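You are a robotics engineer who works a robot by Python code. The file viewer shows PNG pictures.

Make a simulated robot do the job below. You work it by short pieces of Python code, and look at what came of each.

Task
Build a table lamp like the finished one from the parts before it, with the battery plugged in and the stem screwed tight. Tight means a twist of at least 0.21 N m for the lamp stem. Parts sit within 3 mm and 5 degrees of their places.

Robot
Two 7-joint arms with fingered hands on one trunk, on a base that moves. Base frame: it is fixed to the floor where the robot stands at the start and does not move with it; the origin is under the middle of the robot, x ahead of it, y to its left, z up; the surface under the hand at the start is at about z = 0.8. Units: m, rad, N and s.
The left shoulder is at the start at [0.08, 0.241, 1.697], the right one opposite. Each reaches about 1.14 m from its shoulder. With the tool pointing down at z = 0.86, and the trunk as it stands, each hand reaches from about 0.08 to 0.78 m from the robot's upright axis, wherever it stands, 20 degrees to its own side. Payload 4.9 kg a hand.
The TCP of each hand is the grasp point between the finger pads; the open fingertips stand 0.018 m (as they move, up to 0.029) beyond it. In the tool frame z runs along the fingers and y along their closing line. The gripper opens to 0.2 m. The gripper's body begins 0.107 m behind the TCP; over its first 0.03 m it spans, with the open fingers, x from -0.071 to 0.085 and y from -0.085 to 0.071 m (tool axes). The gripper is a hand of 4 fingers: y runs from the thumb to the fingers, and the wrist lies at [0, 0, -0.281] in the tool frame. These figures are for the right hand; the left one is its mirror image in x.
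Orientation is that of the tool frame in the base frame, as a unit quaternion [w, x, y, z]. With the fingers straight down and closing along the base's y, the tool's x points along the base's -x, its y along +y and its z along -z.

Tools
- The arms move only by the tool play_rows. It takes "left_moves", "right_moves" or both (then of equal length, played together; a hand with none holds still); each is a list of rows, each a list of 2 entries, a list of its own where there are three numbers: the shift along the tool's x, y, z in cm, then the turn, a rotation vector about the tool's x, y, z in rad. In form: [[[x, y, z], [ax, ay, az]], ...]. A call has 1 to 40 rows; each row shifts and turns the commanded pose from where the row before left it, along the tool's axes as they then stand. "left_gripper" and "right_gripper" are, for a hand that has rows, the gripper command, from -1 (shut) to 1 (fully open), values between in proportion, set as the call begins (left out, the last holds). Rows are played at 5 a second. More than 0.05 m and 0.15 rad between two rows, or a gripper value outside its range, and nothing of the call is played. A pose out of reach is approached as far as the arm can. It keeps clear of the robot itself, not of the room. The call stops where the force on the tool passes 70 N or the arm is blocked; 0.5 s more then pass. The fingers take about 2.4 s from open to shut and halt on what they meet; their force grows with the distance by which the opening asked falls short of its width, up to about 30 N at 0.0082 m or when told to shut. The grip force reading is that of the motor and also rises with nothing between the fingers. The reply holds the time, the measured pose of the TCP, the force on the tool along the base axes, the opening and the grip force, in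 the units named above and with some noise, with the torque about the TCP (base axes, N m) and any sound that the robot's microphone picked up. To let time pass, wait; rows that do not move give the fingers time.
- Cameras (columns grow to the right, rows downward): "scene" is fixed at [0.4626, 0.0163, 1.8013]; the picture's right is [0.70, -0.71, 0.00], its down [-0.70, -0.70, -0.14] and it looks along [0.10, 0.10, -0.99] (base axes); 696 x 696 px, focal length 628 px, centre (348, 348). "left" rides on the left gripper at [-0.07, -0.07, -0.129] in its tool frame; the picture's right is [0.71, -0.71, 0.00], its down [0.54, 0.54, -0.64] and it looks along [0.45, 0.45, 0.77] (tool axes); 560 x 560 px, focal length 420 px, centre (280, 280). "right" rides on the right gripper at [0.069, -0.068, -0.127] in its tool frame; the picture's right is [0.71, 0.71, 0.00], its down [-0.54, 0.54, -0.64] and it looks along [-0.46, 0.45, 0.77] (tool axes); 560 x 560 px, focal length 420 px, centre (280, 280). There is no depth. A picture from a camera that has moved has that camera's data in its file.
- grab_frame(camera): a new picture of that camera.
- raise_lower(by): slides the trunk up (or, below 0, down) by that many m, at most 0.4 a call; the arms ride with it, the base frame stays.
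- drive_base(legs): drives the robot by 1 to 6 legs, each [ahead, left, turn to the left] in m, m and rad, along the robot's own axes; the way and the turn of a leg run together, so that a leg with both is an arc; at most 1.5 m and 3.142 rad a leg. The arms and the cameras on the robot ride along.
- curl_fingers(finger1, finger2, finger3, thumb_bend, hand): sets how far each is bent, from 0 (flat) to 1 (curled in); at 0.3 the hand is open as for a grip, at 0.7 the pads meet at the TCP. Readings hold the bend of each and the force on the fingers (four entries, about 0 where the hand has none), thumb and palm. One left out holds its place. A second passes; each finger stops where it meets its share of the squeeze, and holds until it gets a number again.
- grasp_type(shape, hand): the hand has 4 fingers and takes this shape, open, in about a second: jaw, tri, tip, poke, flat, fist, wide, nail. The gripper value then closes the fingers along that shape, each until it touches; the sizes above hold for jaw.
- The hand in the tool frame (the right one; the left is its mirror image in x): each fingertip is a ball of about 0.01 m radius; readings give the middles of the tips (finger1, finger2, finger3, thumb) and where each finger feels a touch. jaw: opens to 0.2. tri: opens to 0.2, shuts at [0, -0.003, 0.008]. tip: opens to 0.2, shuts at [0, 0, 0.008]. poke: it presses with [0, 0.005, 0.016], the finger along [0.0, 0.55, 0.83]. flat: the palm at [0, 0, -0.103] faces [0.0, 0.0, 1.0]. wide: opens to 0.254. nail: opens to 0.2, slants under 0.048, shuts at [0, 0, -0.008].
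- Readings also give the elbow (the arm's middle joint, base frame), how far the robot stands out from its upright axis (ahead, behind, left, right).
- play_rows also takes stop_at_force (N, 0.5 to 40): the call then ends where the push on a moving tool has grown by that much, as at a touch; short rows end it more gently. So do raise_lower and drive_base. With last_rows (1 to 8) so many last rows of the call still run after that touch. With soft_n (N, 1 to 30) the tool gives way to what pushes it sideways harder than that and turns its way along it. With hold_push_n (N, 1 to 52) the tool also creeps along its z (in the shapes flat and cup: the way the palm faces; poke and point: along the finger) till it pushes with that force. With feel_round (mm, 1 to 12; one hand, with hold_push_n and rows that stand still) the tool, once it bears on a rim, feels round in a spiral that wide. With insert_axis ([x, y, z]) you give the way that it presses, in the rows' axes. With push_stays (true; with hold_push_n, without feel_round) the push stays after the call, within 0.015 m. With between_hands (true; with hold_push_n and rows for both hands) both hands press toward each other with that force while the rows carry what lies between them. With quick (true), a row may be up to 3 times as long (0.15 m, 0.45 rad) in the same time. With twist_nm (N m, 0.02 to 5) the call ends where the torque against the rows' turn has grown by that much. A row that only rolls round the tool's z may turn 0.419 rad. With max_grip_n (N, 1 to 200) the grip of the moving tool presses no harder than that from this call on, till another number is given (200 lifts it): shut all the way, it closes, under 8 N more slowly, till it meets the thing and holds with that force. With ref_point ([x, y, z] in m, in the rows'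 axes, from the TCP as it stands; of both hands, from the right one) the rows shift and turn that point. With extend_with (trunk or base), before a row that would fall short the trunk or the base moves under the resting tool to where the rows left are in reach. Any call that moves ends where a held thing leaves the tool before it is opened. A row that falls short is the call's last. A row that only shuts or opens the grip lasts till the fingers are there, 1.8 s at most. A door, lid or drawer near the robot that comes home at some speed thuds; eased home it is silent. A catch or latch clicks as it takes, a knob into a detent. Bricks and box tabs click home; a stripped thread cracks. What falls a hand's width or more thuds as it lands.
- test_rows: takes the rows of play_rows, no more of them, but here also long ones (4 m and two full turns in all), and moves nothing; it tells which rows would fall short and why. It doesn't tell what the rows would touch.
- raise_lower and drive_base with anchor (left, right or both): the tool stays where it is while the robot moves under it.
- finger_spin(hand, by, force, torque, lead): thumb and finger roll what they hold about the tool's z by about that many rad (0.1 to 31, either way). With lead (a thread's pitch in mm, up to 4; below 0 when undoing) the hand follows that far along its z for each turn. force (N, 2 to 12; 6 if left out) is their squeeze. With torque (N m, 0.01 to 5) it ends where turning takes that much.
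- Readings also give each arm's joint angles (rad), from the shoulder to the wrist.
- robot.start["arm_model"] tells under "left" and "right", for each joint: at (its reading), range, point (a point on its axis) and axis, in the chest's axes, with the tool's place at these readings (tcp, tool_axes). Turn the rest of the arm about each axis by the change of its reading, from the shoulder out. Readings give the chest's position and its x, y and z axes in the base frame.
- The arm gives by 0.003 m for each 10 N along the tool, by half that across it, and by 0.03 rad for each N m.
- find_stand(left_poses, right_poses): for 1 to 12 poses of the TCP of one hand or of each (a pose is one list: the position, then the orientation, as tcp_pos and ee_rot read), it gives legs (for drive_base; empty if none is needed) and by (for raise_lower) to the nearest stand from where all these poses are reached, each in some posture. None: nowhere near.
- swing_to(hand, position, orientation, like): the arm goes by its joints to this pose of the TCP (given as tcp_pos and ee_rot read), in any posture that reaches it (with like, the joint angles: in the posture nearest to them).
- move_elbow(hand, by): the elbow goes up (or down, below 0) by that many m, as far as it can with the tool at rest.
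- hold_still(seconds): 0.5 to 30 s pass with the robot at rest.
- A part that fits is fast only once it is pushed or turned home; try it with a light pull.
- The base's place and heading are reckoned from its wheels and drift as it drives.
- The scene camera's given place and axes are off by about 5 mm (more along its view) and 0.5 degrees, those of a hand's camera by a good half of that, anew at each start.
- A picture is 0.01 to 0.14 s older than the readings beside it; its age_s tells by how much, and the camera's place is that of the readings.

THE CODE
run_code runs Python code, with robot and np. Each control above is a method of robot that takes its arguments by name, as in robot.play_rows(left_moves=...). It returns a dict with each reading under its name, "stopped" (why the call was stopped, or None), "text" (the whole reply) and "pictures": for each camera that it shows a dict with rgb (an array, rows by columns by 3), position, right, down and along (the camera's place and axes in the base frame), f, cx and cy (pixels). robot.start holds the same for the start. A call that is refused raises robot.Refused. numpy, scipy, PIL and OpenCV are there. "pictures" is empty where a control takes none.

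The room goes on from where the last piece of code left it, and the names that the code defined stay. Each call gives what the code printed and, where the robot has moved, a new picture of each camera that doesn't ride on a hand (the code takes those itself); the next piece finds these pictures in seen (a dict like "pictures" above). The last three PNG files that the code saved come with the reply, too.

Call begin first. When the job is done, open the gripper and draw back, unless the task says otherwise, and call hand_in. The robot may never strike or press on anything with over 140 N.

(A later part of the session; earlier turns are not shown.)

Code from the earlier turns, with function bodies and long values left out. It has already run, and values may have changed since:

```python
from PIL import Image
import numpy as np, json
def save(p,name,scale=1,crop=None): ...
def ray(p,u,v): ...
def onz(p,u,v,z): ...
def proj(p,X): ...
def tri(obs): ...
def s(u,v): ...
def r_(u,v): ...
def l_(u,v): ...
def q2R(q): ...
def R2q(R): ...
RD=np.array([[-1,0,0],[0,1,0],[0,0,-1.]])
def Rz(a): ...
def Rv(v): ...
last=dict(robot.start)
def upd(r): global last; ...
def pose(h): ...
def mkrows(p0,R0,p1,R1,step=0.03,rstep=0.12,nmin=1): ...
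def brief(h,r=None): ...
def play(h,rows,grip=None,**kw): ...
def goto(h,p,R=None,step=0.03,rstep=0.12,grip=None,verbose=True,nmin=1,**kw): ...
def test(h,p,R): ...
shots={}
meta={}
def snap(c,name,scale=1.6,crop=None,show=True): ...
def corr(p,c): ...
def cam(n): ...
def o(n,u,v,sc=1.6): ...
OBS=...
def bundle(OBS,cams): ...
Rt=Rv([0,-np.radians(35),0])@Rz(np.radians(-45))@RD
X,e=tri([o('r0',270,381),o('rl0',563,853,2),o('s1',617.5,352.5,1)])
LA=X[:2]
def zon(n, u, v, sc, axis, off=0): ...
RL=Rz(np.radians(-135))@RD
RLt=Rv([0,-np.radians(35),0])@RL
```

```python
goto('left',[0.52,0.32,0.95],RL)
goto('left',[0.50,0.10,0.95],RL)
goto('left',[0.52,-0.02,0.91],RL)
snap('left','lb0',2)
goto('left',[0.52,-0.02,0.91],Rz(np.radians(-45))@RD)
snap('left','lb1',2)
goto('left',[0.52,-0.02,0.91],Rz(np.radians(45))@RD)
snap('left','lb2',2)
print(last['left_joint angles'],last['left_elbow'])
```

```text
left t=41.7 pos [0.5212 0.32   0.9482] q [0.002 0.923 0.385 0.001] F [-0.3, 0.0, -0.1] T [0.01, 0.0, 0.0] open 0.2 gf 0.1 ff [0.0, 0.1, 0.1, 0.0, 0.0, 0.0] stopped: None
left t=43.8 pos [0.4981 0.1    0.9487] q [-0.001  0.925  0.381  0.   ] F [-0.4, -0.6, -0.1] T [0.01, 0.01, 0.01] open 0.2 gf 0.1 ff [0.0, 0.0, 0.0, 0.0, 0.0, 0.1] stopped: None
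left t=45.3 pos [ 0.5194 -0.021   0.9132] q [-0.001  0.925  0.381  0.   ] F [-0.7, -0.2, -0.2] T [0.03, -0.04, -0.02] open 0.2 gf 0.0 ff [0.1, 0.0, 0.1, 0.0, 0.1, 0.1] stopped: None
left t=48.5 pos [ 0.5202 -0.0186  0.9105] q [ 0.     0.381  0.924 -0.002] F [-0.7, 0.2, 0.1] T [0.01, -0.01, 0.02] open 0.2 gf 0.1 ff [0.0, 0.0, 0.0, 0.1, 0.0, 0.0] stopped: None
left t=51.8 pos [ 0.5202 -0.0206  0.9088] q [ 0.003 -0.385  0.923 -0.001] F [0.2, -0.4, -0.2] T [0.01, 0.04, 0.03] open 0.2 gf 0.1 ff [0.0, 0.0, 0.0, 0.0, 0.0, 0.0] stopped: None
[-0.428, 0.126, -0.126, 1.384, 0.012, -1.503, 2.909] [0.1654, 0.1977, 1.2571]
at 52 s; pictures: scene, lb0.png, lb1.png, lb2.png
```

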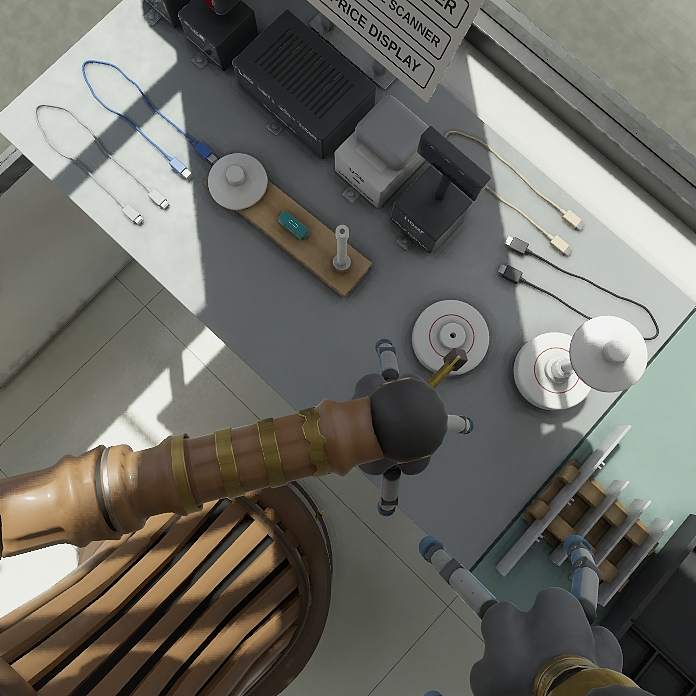

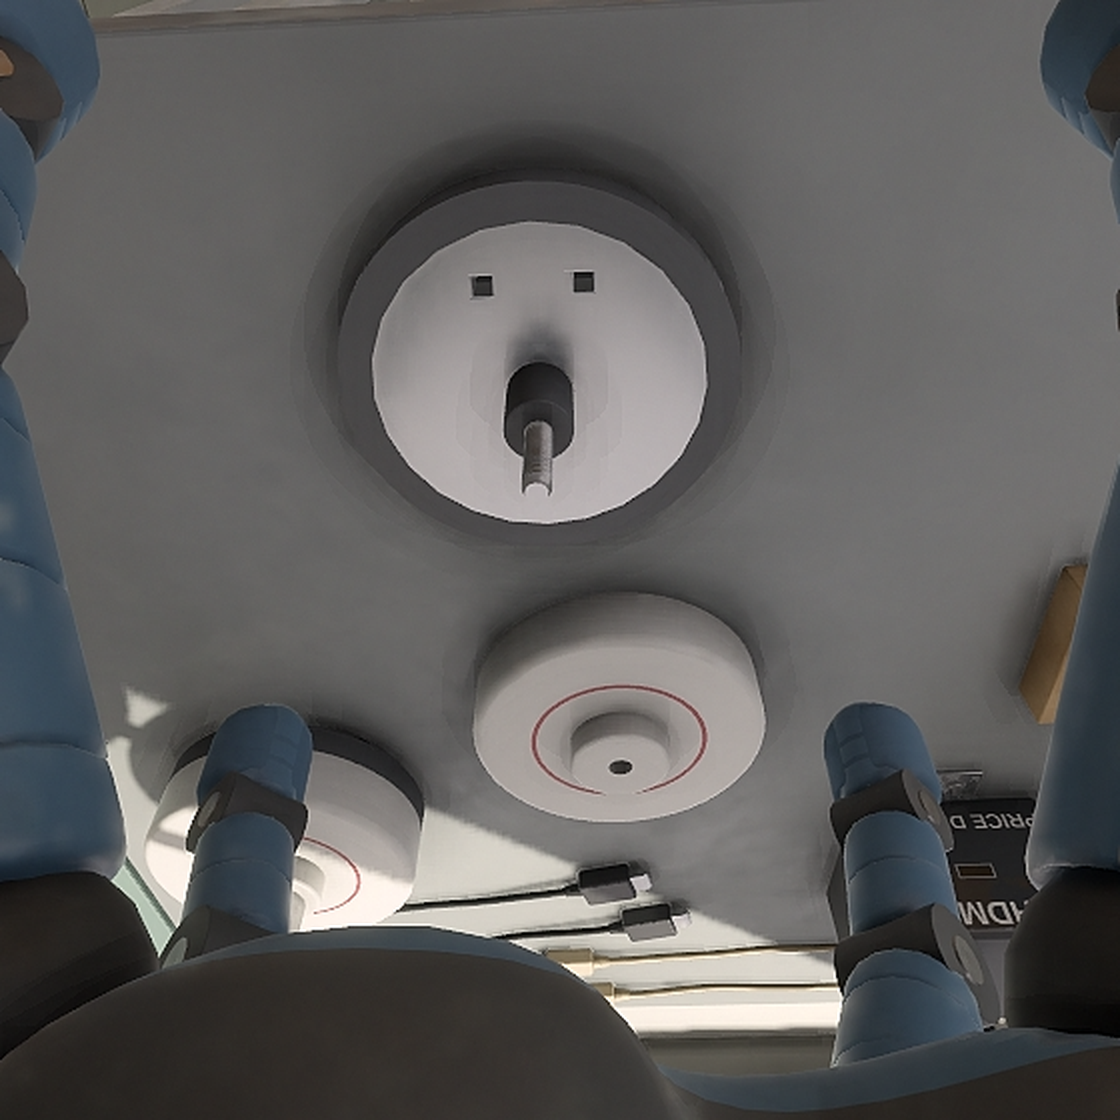

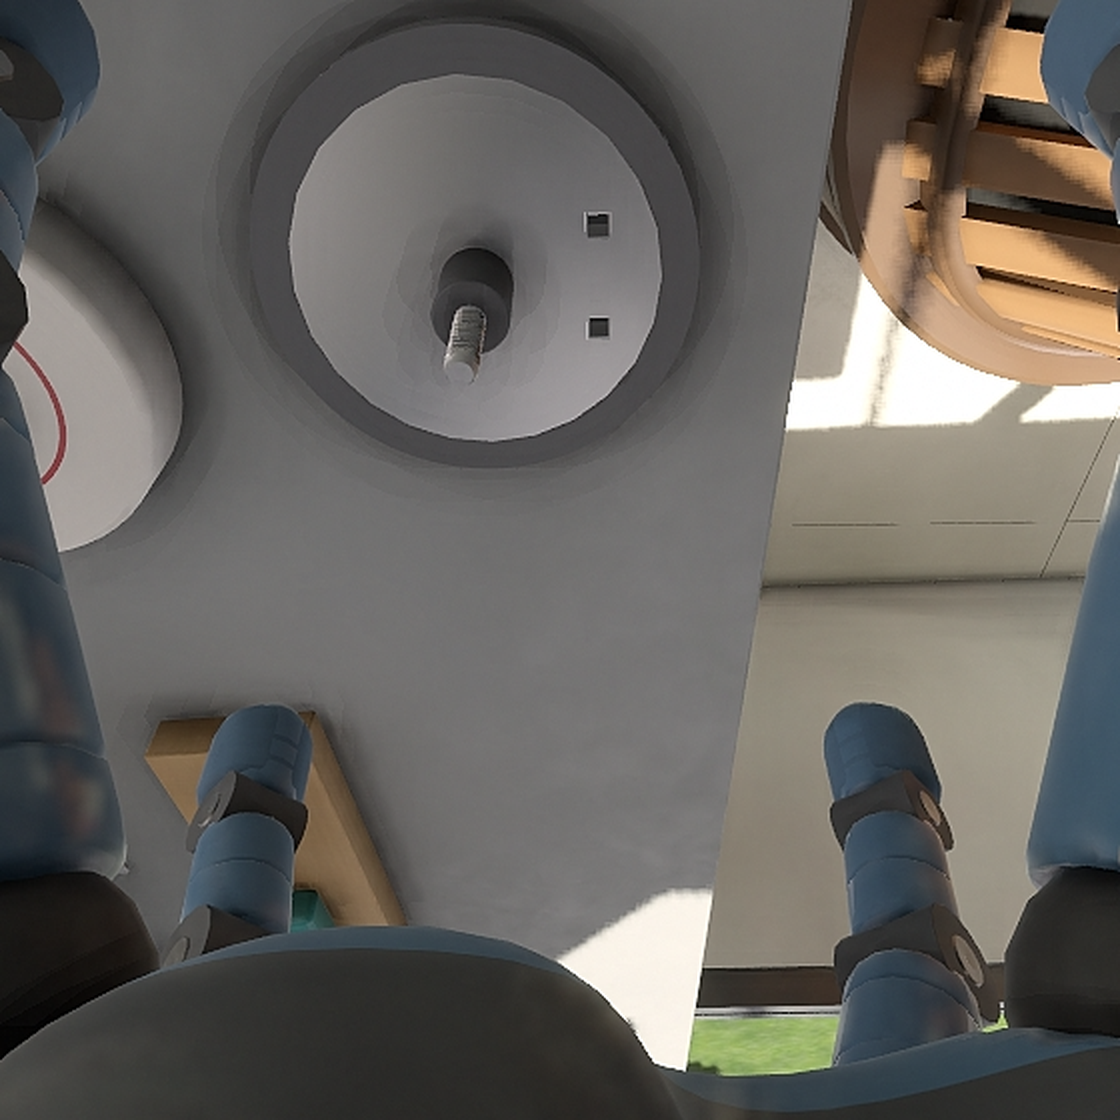

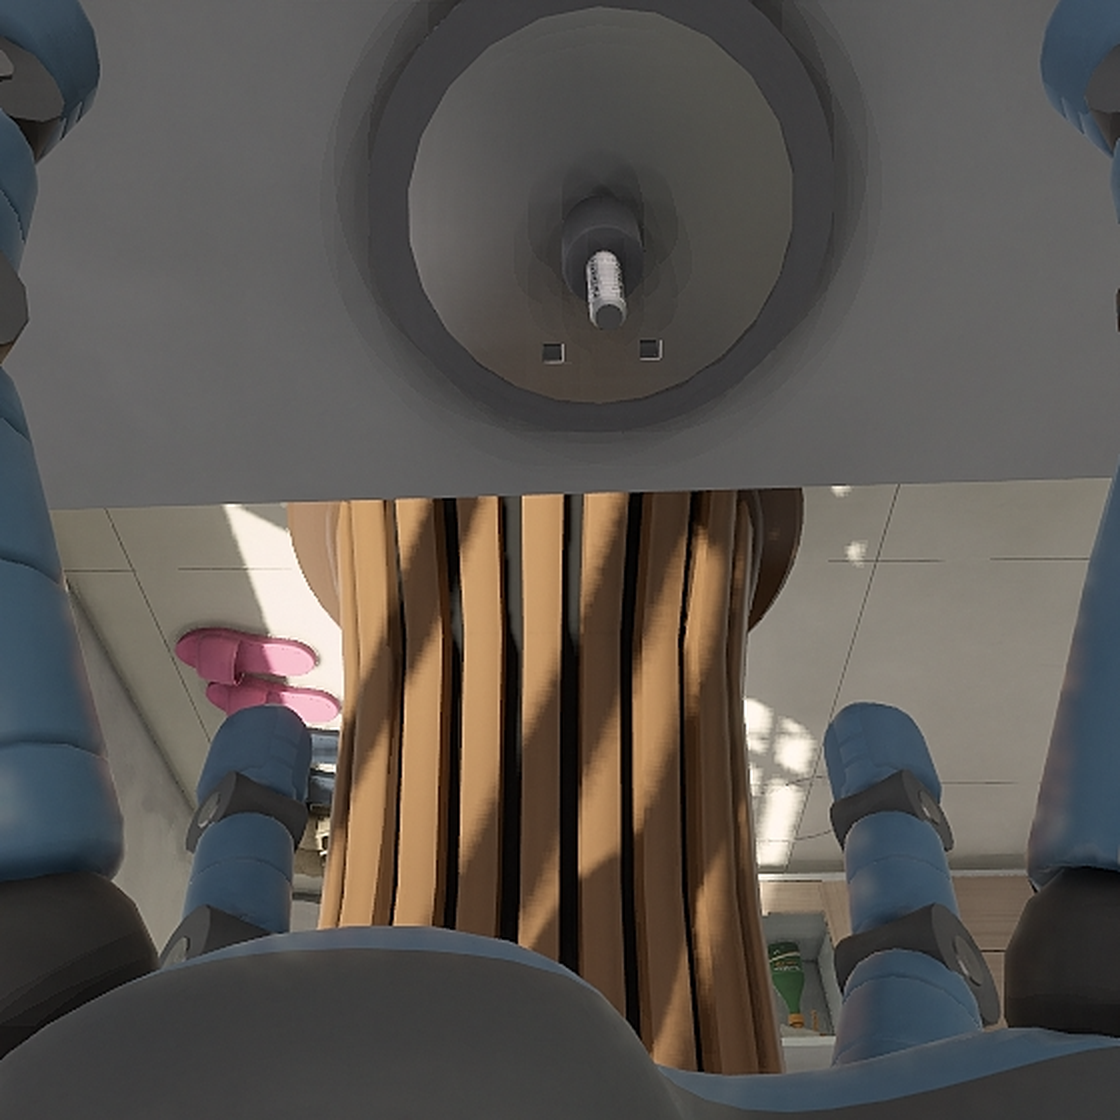

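```python
OBS['A']+=[('lb0',481.5,286,2),('lb1',596.5,224,2),('lb2',651.5,349.5,2)]
OBS['B']+=[('lb0',583,281.5,2),('lb1',597.5,327,2),('lb2',553.5,352.5,2)]
OBS['stud']+=[('lb0',537,492,2),('lb1',459.5,372,2),('lb2',608,315,2)]
OBS['cover']+=[('lb0',620.5,767,2)]
OBS['bc']+=[('l1',273,366,2),('l2',140,456,2),('l3',106,388,2),('lb1',315,711,2),('lb0',1065,567,2)]
OBS['bct']=[('l1',264,385,2),('l2',121,488,2),('l3',99,442,2)]
OBS['bc2']=[('l1',849,317,2),('l2',984,383,2),('l3',1050,341,2)]
OBS['icon']=[('l1',530.5,440.5,2),('l2',516,569.5,2),('r1',652,499,1.6),('r2',636,660,1.6),('s0',190+310/3,120+311/3,1)]
OBS['stemtop']=[('r1',610,592,1.6),('l1',262,670,2),('s0',190+457/3,120+333/3,1)]
OBS['usb']=[('l1',503,613.5,2),('l2',480,782.5,2),('l3',491,598,2),('r1',536,556,1.6),('r2',502,709,1.6)]
PT=bundle(OBS,['right','left','scene'])
for n,c,f in [('l2',(200,240,320,310),'z1'),('l3',(200,210,320,280),'z2'),('l1',(210,180,330,250),'z3')]:
    save(shots[n],f+'.png',9,c)
```

```text
right [-0.001   0.0016 -0.0104  0.0029 -0.0046  0.0068]
left [ 0.0003  0.0011 -0.0019  0.0037 -0.0061  0.0021]
scene [ 0.0034  0.0022 -0.0016 -0.0002  0.0132  0.0002]
A [ 0.511  -0.0447  0.8172] [[0.2, 0.0], [-1.6, 0.2], [-0.9, -0.3], [0.1, -1.1], [0.4, 0.0], [0.9, 1.7], [-0.0, -0.3], [0.1, -0.2], [-0.4, -0.9], [1.9, 0.7], [-1.0, 0.6]]
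B [ 0.5103 -0.0167  0.8171] [[0.9, -0.0], [0.1, 0.2], [-1.6, 0.0], [-0.6, -0.6], [0.3, -0.8], [0.5, -0.6], [1.2, 1.6], [0.1, -0.4], [0.2, 0.1], [-0.1, -0.6], [1.2, 0.0], [-0.7, 0.3]]
stud [ 0.5436 -0.0294  0.8689] [[-1.0, 0.4], [-0.9, -0.5], [-0.9, -0.7], [0.4, 0.4], [1.4, 2.0], [-0.1, -1.0], [-0.7, -0.9], [0.9, -0.2], [-0.3, 1.0]]
cover [ 0.7    -0.0015  0.8379] [[0.1, 0.6], [0.5, -0.2], [-1.0, -0.2], [0.8, -0.5], [-0.1, 0.2], [-0.6, 0.0]]
bc [0.629  0.1669 0.8001] [[0.0, 0.5], [-0.0, -0.8], [-0.8, -0.2], [0.3, -1.2], [1.8, 1.2], [0.2, 0.7], [0.6, 0.2], [-0.9, 0.9], [-0.7, -0.9], [0.8, -0.4]]
bct [0.6299 0.1668 0.8186] [[0.2, 0.3], [0.3, -0.4], [-0.7, 0.1]]
bc2 [0.602  0.4678 0.7983] [[-0.3, -0.6], [0.3, 1.2], [0.3, -0.3]]
icon [0.6523 0.3043 0.8363] [[-0.0, -0.2], [-0.8, -0.9], [0.7, 1.3], [-0.7, -0.9], [0.1, -0.1]]
stemtop [0.6616 0.2045 0.9886] [[0.1, -0.6], [0.1, 0.8], [-0.1, -0.0]]
usb [0.7753 0.2845 0.8377] [[0.2, 0.4], [0.0, -0.6], [-0.5, -0.5], [0.5, -0.1], [-0.4, 0.5]]
at 52 s; pictures: z1.png, z2.png, z3.png
```

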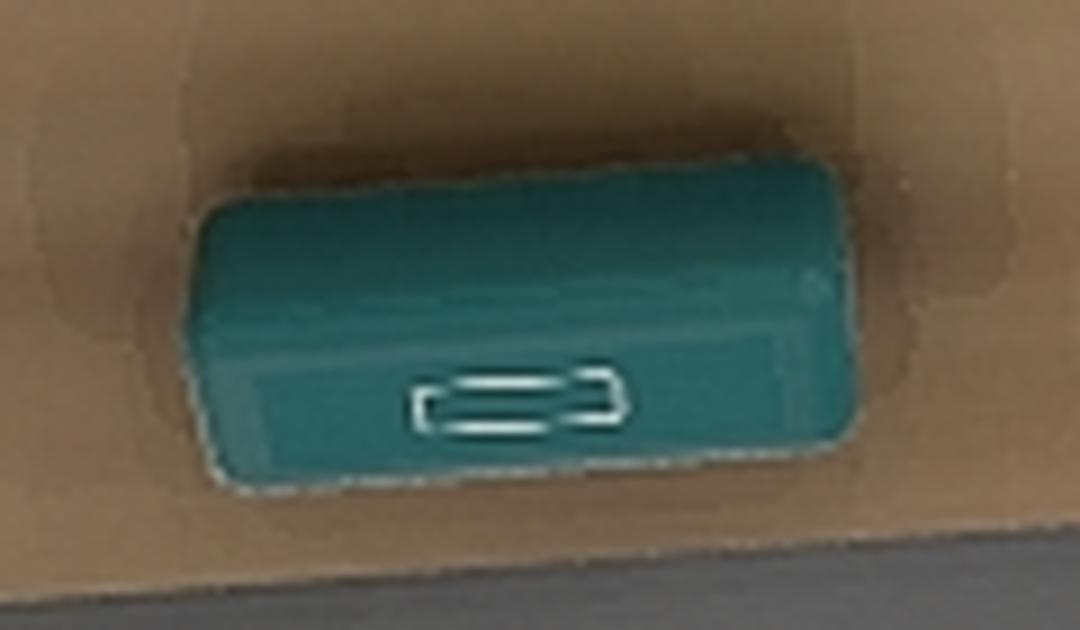

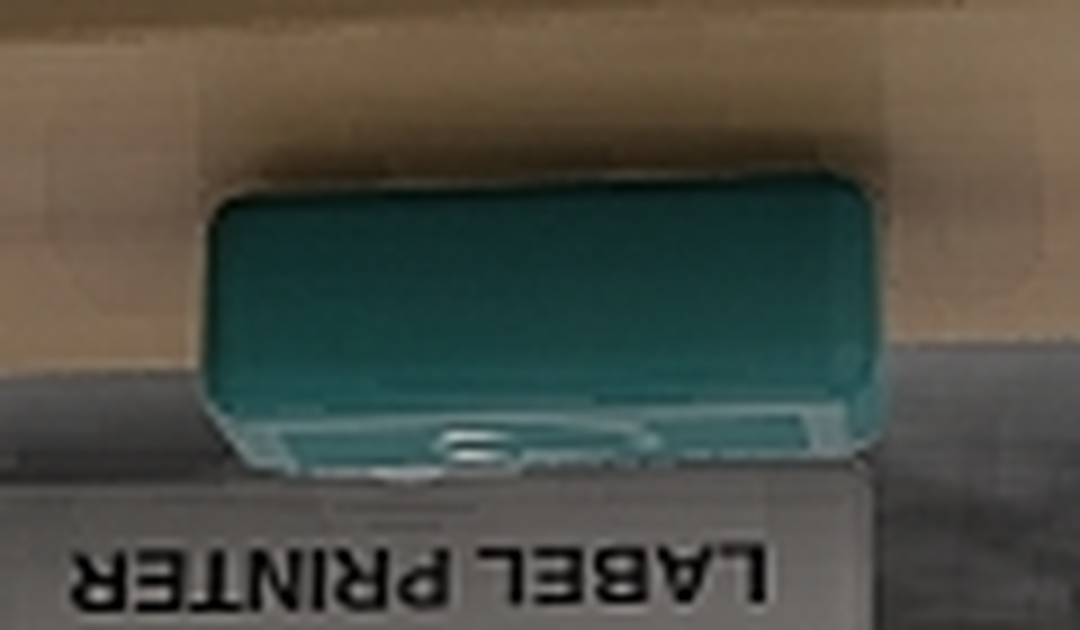

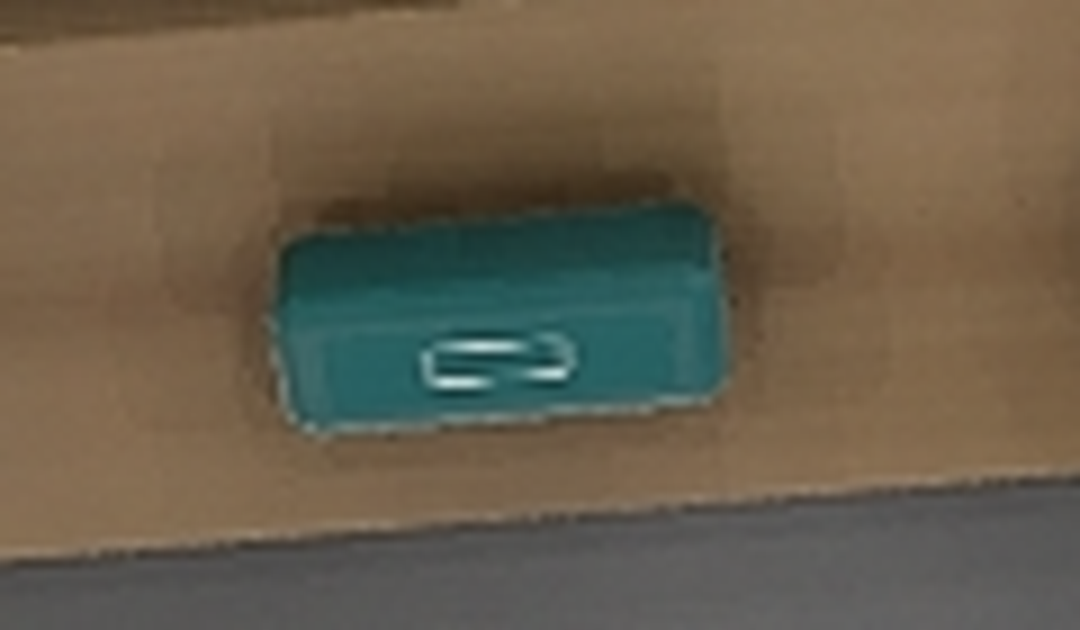

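```python
from PIL import ImageDraw
OBS['cover']+=[('rl0',931,291.5,2),('rl1',1032,356.5,2)]
PT=bundle(OBS,['right','left','scene'])
def circ(c,r,z,n=72):
    t=np.linspace(0,2*np.pi,n+1); return np.stack([c[0]+r*np.cos(t),c[1]+r*np.sin(t),np.full(n+1,z)],1)
def box(c,yaw,lx,ly,z0,z1):
    R=Rz(yaw); out=[]
    cs=[np.array([c[0],c[1],0])+R@np.array([a*lx/2,b*ly/2,0]) for a,b in [(-1,-1),(1,-1),(1,1),(-1,1),(-1,-1)]]
    for z in (z0,z1): out.append(np.array([p+[0,0,z] for p in cs]))
    for p in cs[:4]: out.append(np.array([p+[0,0,z0],p+[0,0,z1]]))
    return out
def over(n,lines,center=None,half=70,size=560,ret=False,col=(255,255,0)):
    p=cam(n)
    if center is None: center=np.concatenate(lines).mean(0)
    u,v=proj(p,center); u0,v0=int(u-half),int(v-half); sc=size/(2*half)
    im=Image.fromarray(np.asarray(p['rgb']).astype(np.uint8)).crop((u0,v0,u0+2*half,v0+2*half)).resize((size,size),Image.LANCZOS)
    d=ImageDraw.Draw(im)
    for L in lines:
        q=(proj(p,L)-[u0,v0])*sc
        d.line([tuple(x) for x in q],fill=col,width=1)
    d.text((4,4),'%s u0=%d v0=%d sc=%.2f'%(n,u0,v0,sc),fill=(255,0,0))
    return im
def grid(ims,name,cols=2):
    w,h=ims[0].size; rows=(len(ims)+cols-1)//cols
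    G=Image.new('RGB',(w*cols,h*rows))
    for i,im in enumerate(ims): G.paste(im,((i%cols)*w,(i//cols)*h))
    G.save(name+'.png')
C=PT['stud'][:2]; zA=PT['A'][2]
lines=[circ(C,0.06,0.8),circ(C,0.06,zA),circ(C,0.048,zA),circ(C,0.01,zA),circ(C,0.01,zA+0.022),circ(C,0.004,PT['stud'][2])]
grid([over(n,lines,half=125) for n in ['lb0','r3','rb3','lb1']],'g1')
lines=box(PT['icon'],np.radians(5.1),0.018,0.046,0.818,0.836)
grid([over(n,lines,half=h) for n,h in [('l1',40),('l2',50),('l3',50),('r1',30)]],'g2')
```

```text
right [-0.0011  0.0017 -0.0111  0.0019 -0.0041  0.0061]
left [ 0.0002  0.0013 -0.0026  0.003  -0.0053  0.0017]
scene [ 0.0032  0.0021 -0.0026 -0.0003  0.0132 -0.0003]
A [ 0.511  -0.0447  0.8177] [[0.2, -0.1], [-1.6, 0.1], [-0.9, -0.3], [0.1, -1.1], [0.4, 0.0], [0.9, 1.8], [0.0, -0.3], [0.1, -0.2], [-0.4, -1.0], [1.9, 0.7], [-1.0, 0.6]]
B [ 0.5102 -0.0167  0.8176] [[0.8, 0.1], [0.1, 0.1], [-1.6, -0.0], [-0.7, -0.6], [0.3, -0.7], [0.5, -0.6], [1.3, 1.8], [0.1, -0.3], [0.2, 0.1], [-0.1, -0.7], [1.2, 0.0], [-0.7, 0.3]]
stud [ 0.5436 -0.0294  0.8694] [[-1.1, 0.3], [-1.0, -0.5], [-1.0, -0.6], [0.4, 0.4], [1.4, 2.1], [-0.0, -0.9], [-0.7, -1.0], [0.9, -0.2], [-0.3, 1.0]]
cover [ 0.6999 -0.0014  0.839 ] [[0.3, 0.7], [0.5, -0.2], [-1.0, -0.2], [0.6, -0.1], [-0.1, 0.2], [-0.6, 0.3], [0.2, 1.8], [-0.3, -2.8]]
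bc [0.6289 0.167  0.8009] [[-0.0, 0.5], [-0.0, -0.8], [-0.9, -0.3], [0.3, -1.2], [1.7, 1.2], [0.2, 0.5], [0.6, 0.0], [-0.6, 1.3], [-0.7, -0.9], [0.8, -0.4]]
bct [0.6302 0.1667 0.8189] [[0.1, 0.3], [0.3, -0.4], [-0.5, 0.1]]
bc2 [0.6023 0.4683 0.7984] [[-0.2, -0.7], [0.3, 1.2], [0.1, -0.3]]
icon [0.652  0.3044 0.8373] [[-0.1, -0.3], [-0.8, -0.8], [0.7, 1.2], [-0.7, -0.9], [0.1, -0.1]]
stemtop [0.6614 0.2046 0.9894] [[0.1, -0.6], [0.0, 0.8], [-0.1, -0.1]]
usb [0.7751 0.2848 0.8386] [[0.2, 0.4], [0.1, -0.6], [-0.4, -0.2], [0.5, -0.1], [-0.5, 0.4]]
at 52 s; pictures: g1.png, g2.png
```

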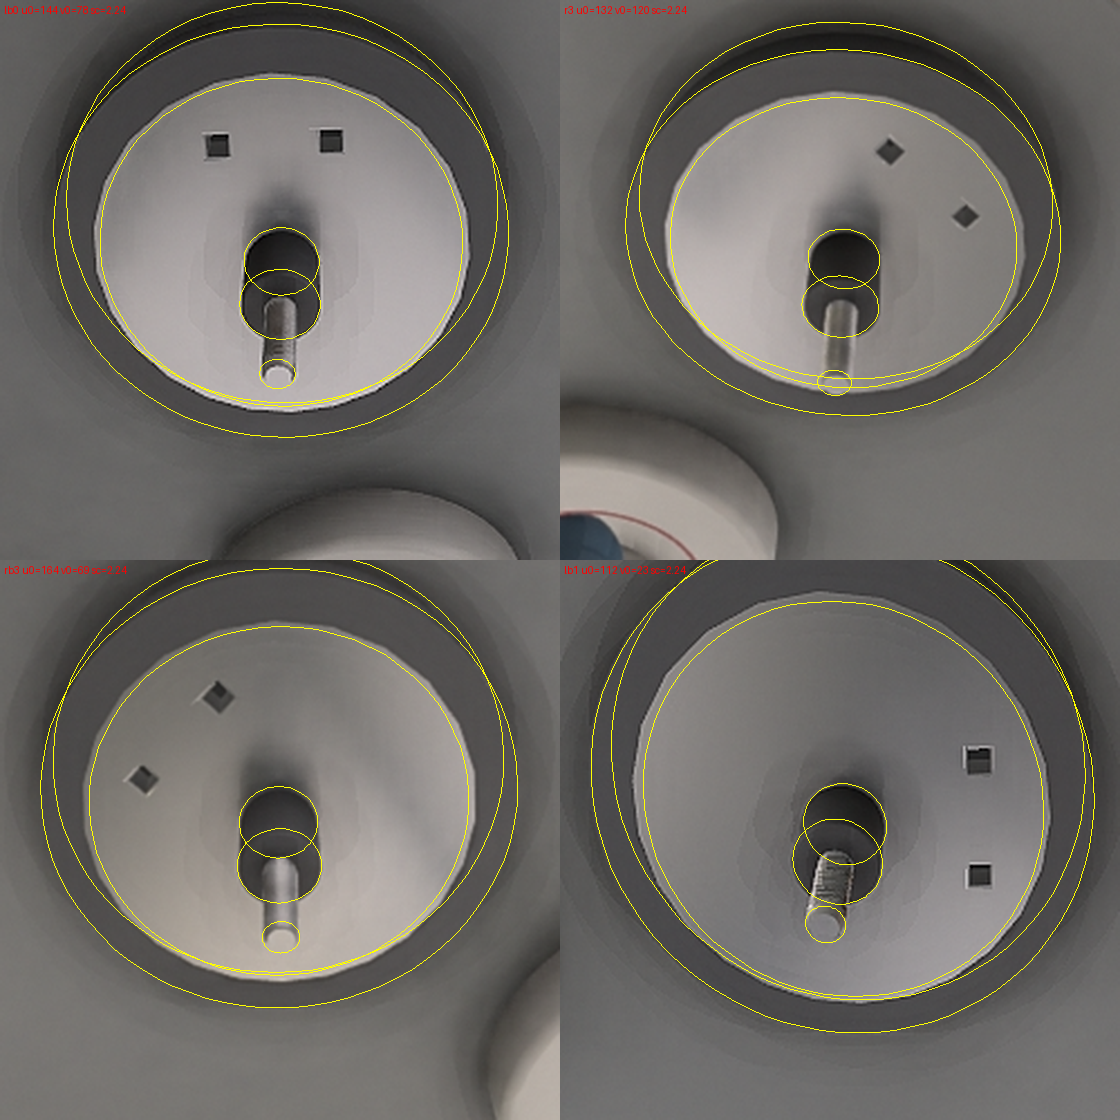

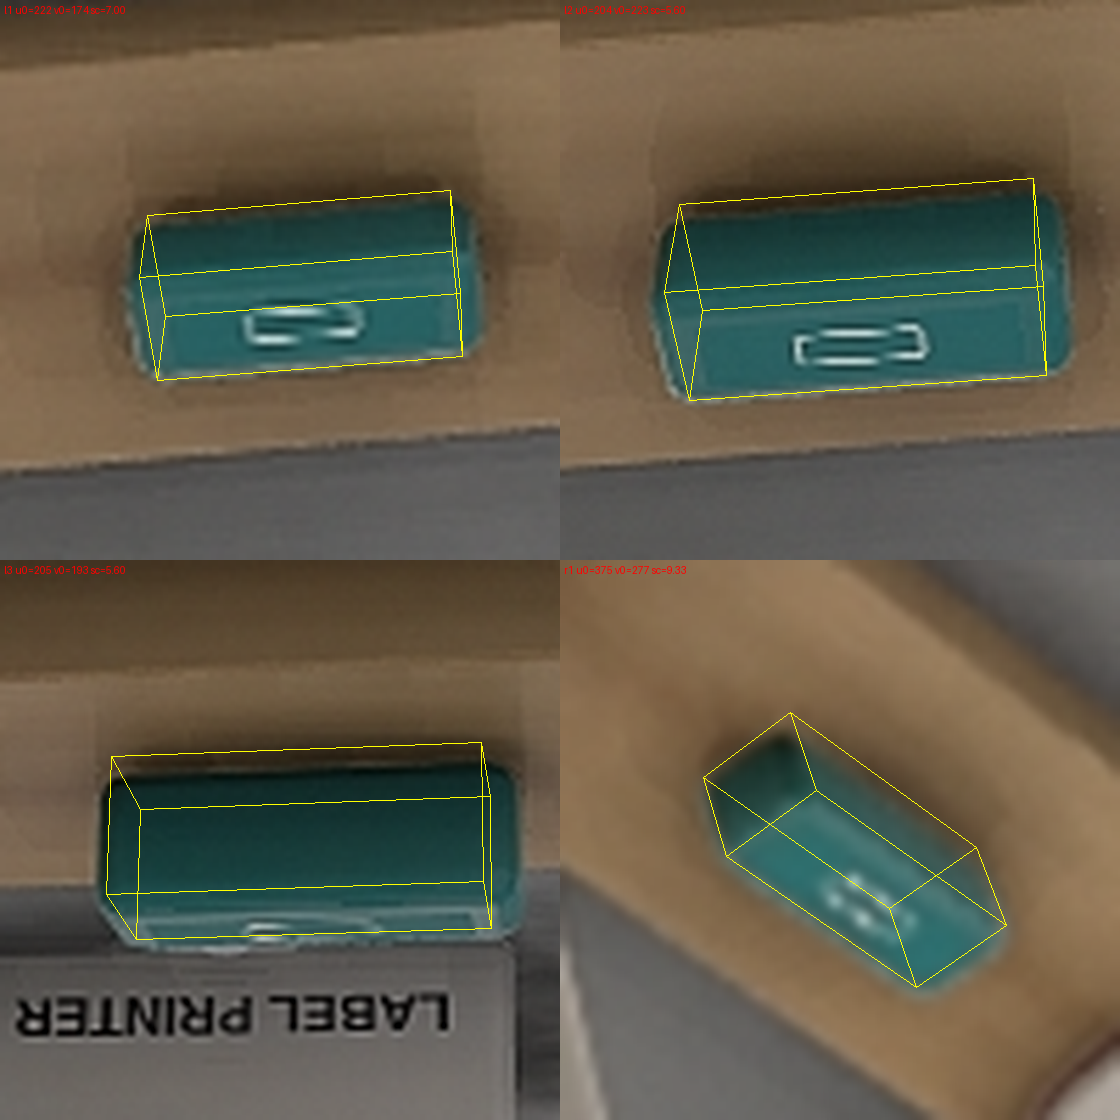

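```python
goto('left',[0.48,0.08,1.0],Rz(np.radians(-45))@RD)
Z=[[[0,0,0],[0,0,0]]]
def tips(h): return np.array(last[h+'_fingertips'])
for g in [0.5,0,-0.3,-0.5,-0.7,-0.85]:
    play('left',Z*3,g); print(g,last['left_opening'],last['left_bend'],tips('left').tolist())
snap('left','f0',1.5)
for sh in ['tip','tri']:
    upd(robot.grasp_type(shape=sh,hand='left')); print(sh,last['left_opening'],last['left_bend'],tips('left').tolist())
    for g in [-0.3,-0.5,-0.8]:
        play('left',Z*10,g); print(g,last['left_opening'],last['left_bend'],tips('left').tolist())
    snap('left','f'+sh,1.5)
```

```text
left t=55.1 pos [0.4821 0.0808 0.9999] q [0.001 0.384 0.923 0.001] F [-0.3, 0.3, 0.6] T [0.01, 0.0, 0.0] open 0.2 gf 0.1 ff [0.1, 0.0, 0.1, 0.1, 0.0, 0.0] stopped: None
0.5 0.1496 [0.4, 0.4, 0.4, 0.4] [[-0.0847, 0.0, 0.0072], [0.0, 0.0848, 0.0074], [0.0851, 0.0006, 0.0085], [0.0002, -0.0852, 0.0078]]
0 0.0992 [0.5, 0.5, 0.5, 0.5] [[-0.0596, -0.0002, 0.0079], [-0.0002, 0.0592, 0.008], [0.0591, 0.0001, 0.0086], [0.0003, -0.0602, 0.0082]]
-0.3 0.0706 [0.56, 0.56, 0.56, 0.56] [[-0.0449, -0.0003, 0.008], [0.0005, 0.0453, 0.0076], [0.0458, 0.0005, 0.0077], [-0.0003, -0.0451, 0.0076]]
-0.5 0.0496 [0.6, 0.6, 0.6, 0.6] [[-0.0343, 0.0, 0.0074], [-0.0005, 0.0342, 0.0082], [0.0337, -0.0001, 0.0067], [-0.0001, -0.035, 0.0081]]
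-0.7 0.0302 [0.64, 0.64, 0.64, 0.64] [[-0.0233, -0.0001, 0.0079], [0.0, 0.0238, 0.0078], [0.024, -0.0002, 0.008], [0.0002, -0.0253, 0.0077]]
-0.85 0.0154 [0.68, 0.67, 0.68, 0.67] [[-0.0178, -0.0003, 0.0065], [-0.0009, 0.0167, 0.0079], [0.0168, -0.0007, 0.0072], [0.0003, -0.0176, 0.0081]]
tip 0.1892 [0.12, 0.31, 0.0, 0.32] [[-0.136, 0.0001, -0.0049], [0.0, 0.1077, 0.0093], [0.1395, -0.0001, -0.0094], [0.0, -0.108, 0.0078]]
-0.3 0.0691 [0.0, 0.56, 0.0, 0.56] [[-0.1452, -0.0009, -0.0117], [-0.0002, 0.0454, 0.0082], [0.1431, 0.0002, -0.0114], [0.0002, -0.0452, 0.0083]]
-0.5 0.0502 [0.0, 0.6, 0.0, 0.6] [[-0.1429, -0.0005, -0.0114], [0.0002, 0.0337, 0.0079], [0.1463, 0.0, -0.0134], [-0.0004, -0.035, 0.0075]]
-0.8 0.0192 [0.0, 0.66, 0.0, 0.66] [[-0.1458, 0.0002, -0.0133], [0.0005, 0.0194, 0.0085], [0.14, 0.0004, -0.0078], [0.0003, -0.0198, 0.0078]]
tri 0.1915 [0.29, 0.31, 0.29, 0.32] [[-0.1104, 0.0006, 0.0081], [0.0, 0.1065, 0.0088], [0.1116, -0.0001, 0.009], [0.0001, -0.1096, 0.0087]]
-0.3 0.0695 [0.56, 0.56, 0.56, 0.56] [[-0.0453, -0.0003, 0.0084], [0.0002, 0.0439, 0.0079], [0.0447, 0.0003, 0.0076], [0.0002, -0.0453, 0.0083]]
-0.5 0.0486 [0.6, 0.6, 0.6, 0.6] [[-0.0341, 0.0004, 0.0074], [0.0002, 0.0333, 0.0076], [0.0344, -0.0003, 0.0081], [0.0001, -0.0348, 0.0079]]
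-0.8 0.0187 [0.67, 0.66, 0.66, 0.66] [[-0.0197, 0.0002, 0.0084], [0.0005, 0.0186, 0.0081], [0.0188, -0.0002, 0.0082], [0.0004, -0.0204, 0.0077]]
at 88 s; pictures: scene, f0.png, ftip.png, ftri.png
```

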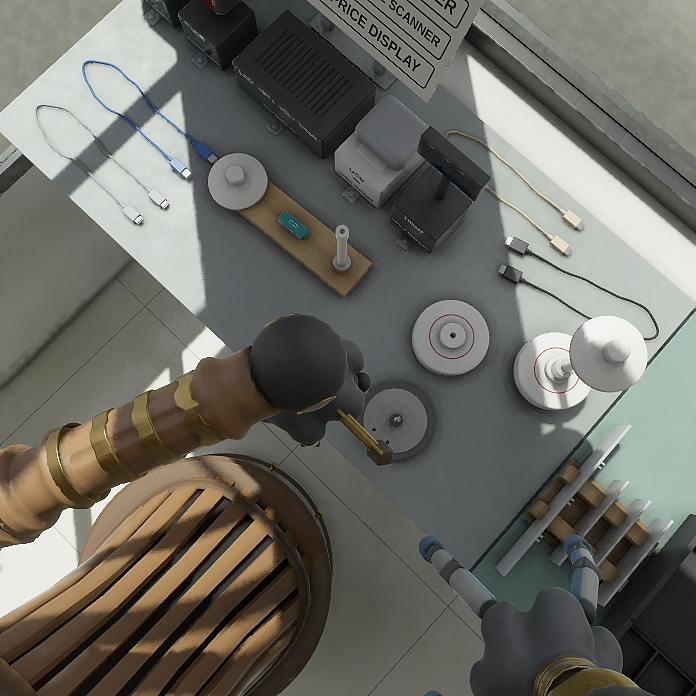

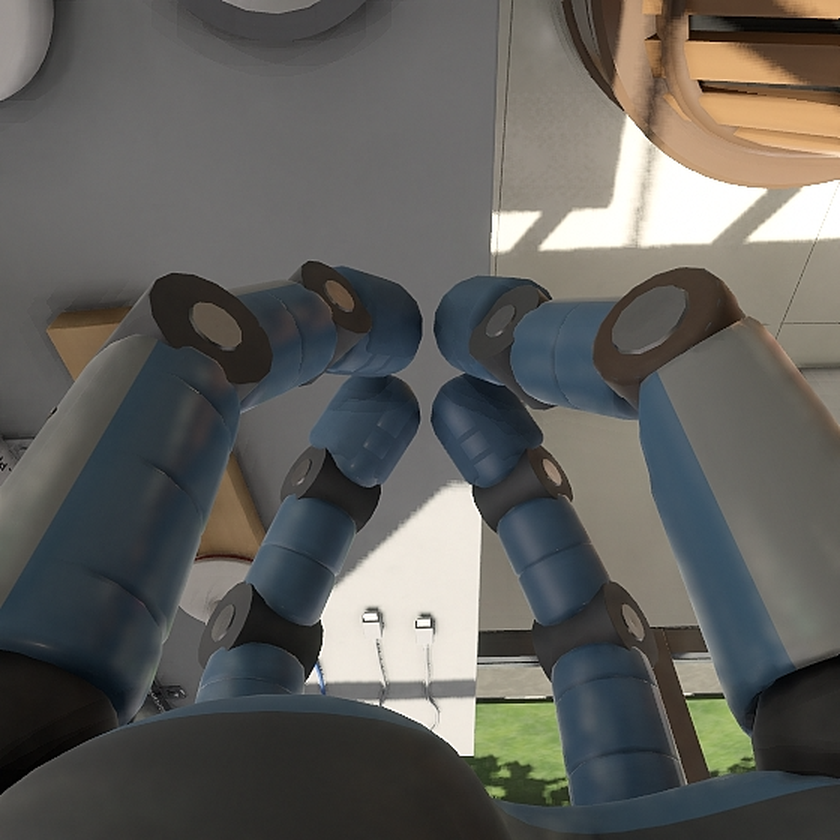

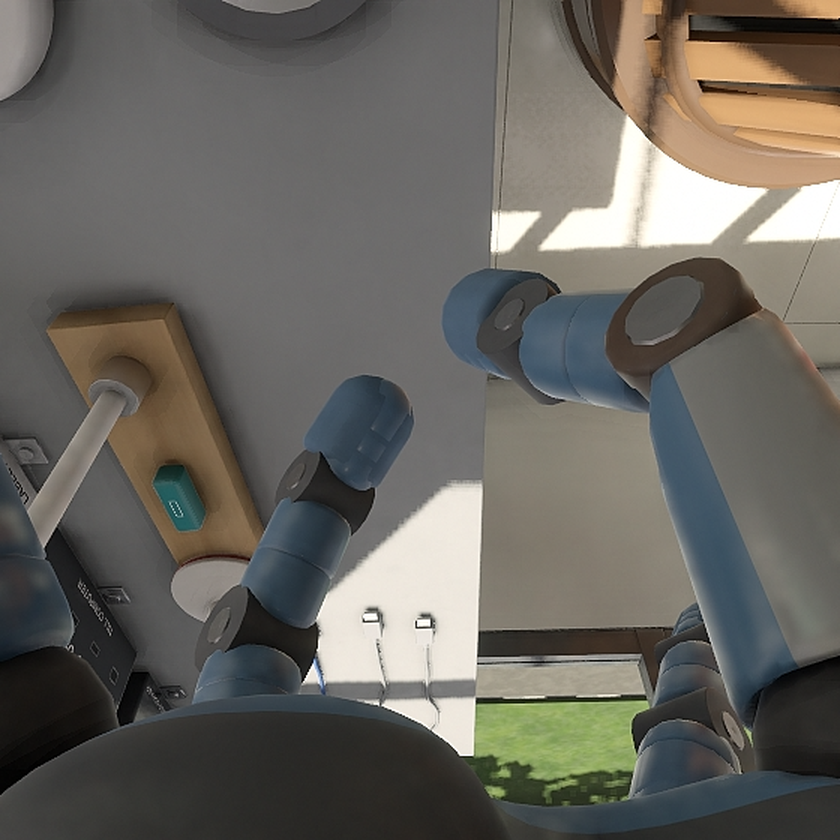

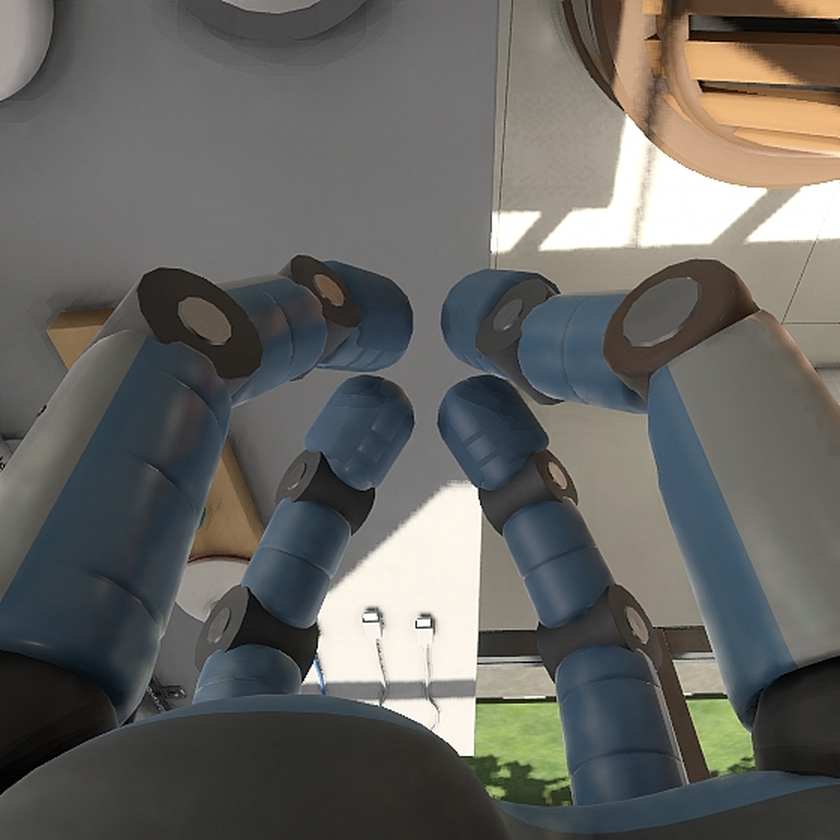

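```python
upd(robot.grasp_type(shape='jaw',hand='left'))
play('left',Z*8,-0.3)
RB=Rz(np.radians(-135+4.5))@RD
goto('left',[0.52,0.30,1.0],RB)
goto('left',[0.60,0.305,0.93],RB)
goto('left',[0.64,0.305,0.90],RB)
snap('left','l4',2)
goto('left',[0.652,0.305,0.875],RB)
snap('left','l5',2)
```

```text
left t=95.3 pos [0.5221 0.3013 1.0002] q [ 0.002  0.91   0.415 -0.002] F [0.6, 0.6, 0.4] T [-0.01, -0.02, 0.01] open 0.0705 gf 0.0 ff [0.0, 0.0, 0.1, 0.1, 0.1, 0.0] stopped: None
left t=96.6 pos [0.5995 0.3057 0.9298] q [-0.002  0.908  0.42  -0.001] F [0.1, -0.8, -0.4] T [-0.02, -0.03, 0.0] open 0.0705 gf 0.1 ff [0.0, 0.1, 0.1, 0.0, 0.0, 0.0] stopped: None
left t=97.5 pos [0.6396 0.3063 0.9003] q [-0.001  0.908  0.42  -0.001] F [-0.1, -0.3, 0.2] T [0.01, 0.02, 0.0] open 0.0705 gf 0.0 ff [0.0, 0.0, 0.1, 0.0, 0.0, 0.1] stopped: None
left t=98.2 pos [0.6511 0.303  0.8767] q [-0.001  0.908  0.42   0.001] F [0.0, -0.7, 0.1] T [0.02, 0.02, -0.01] open 0.0705 gf 0.1 ff [0.0, 0.1, 0.0, 0.1, 0.0, 0.1] stopped: None
at 98 s; pictures: scene, l4.png, l5.png
```

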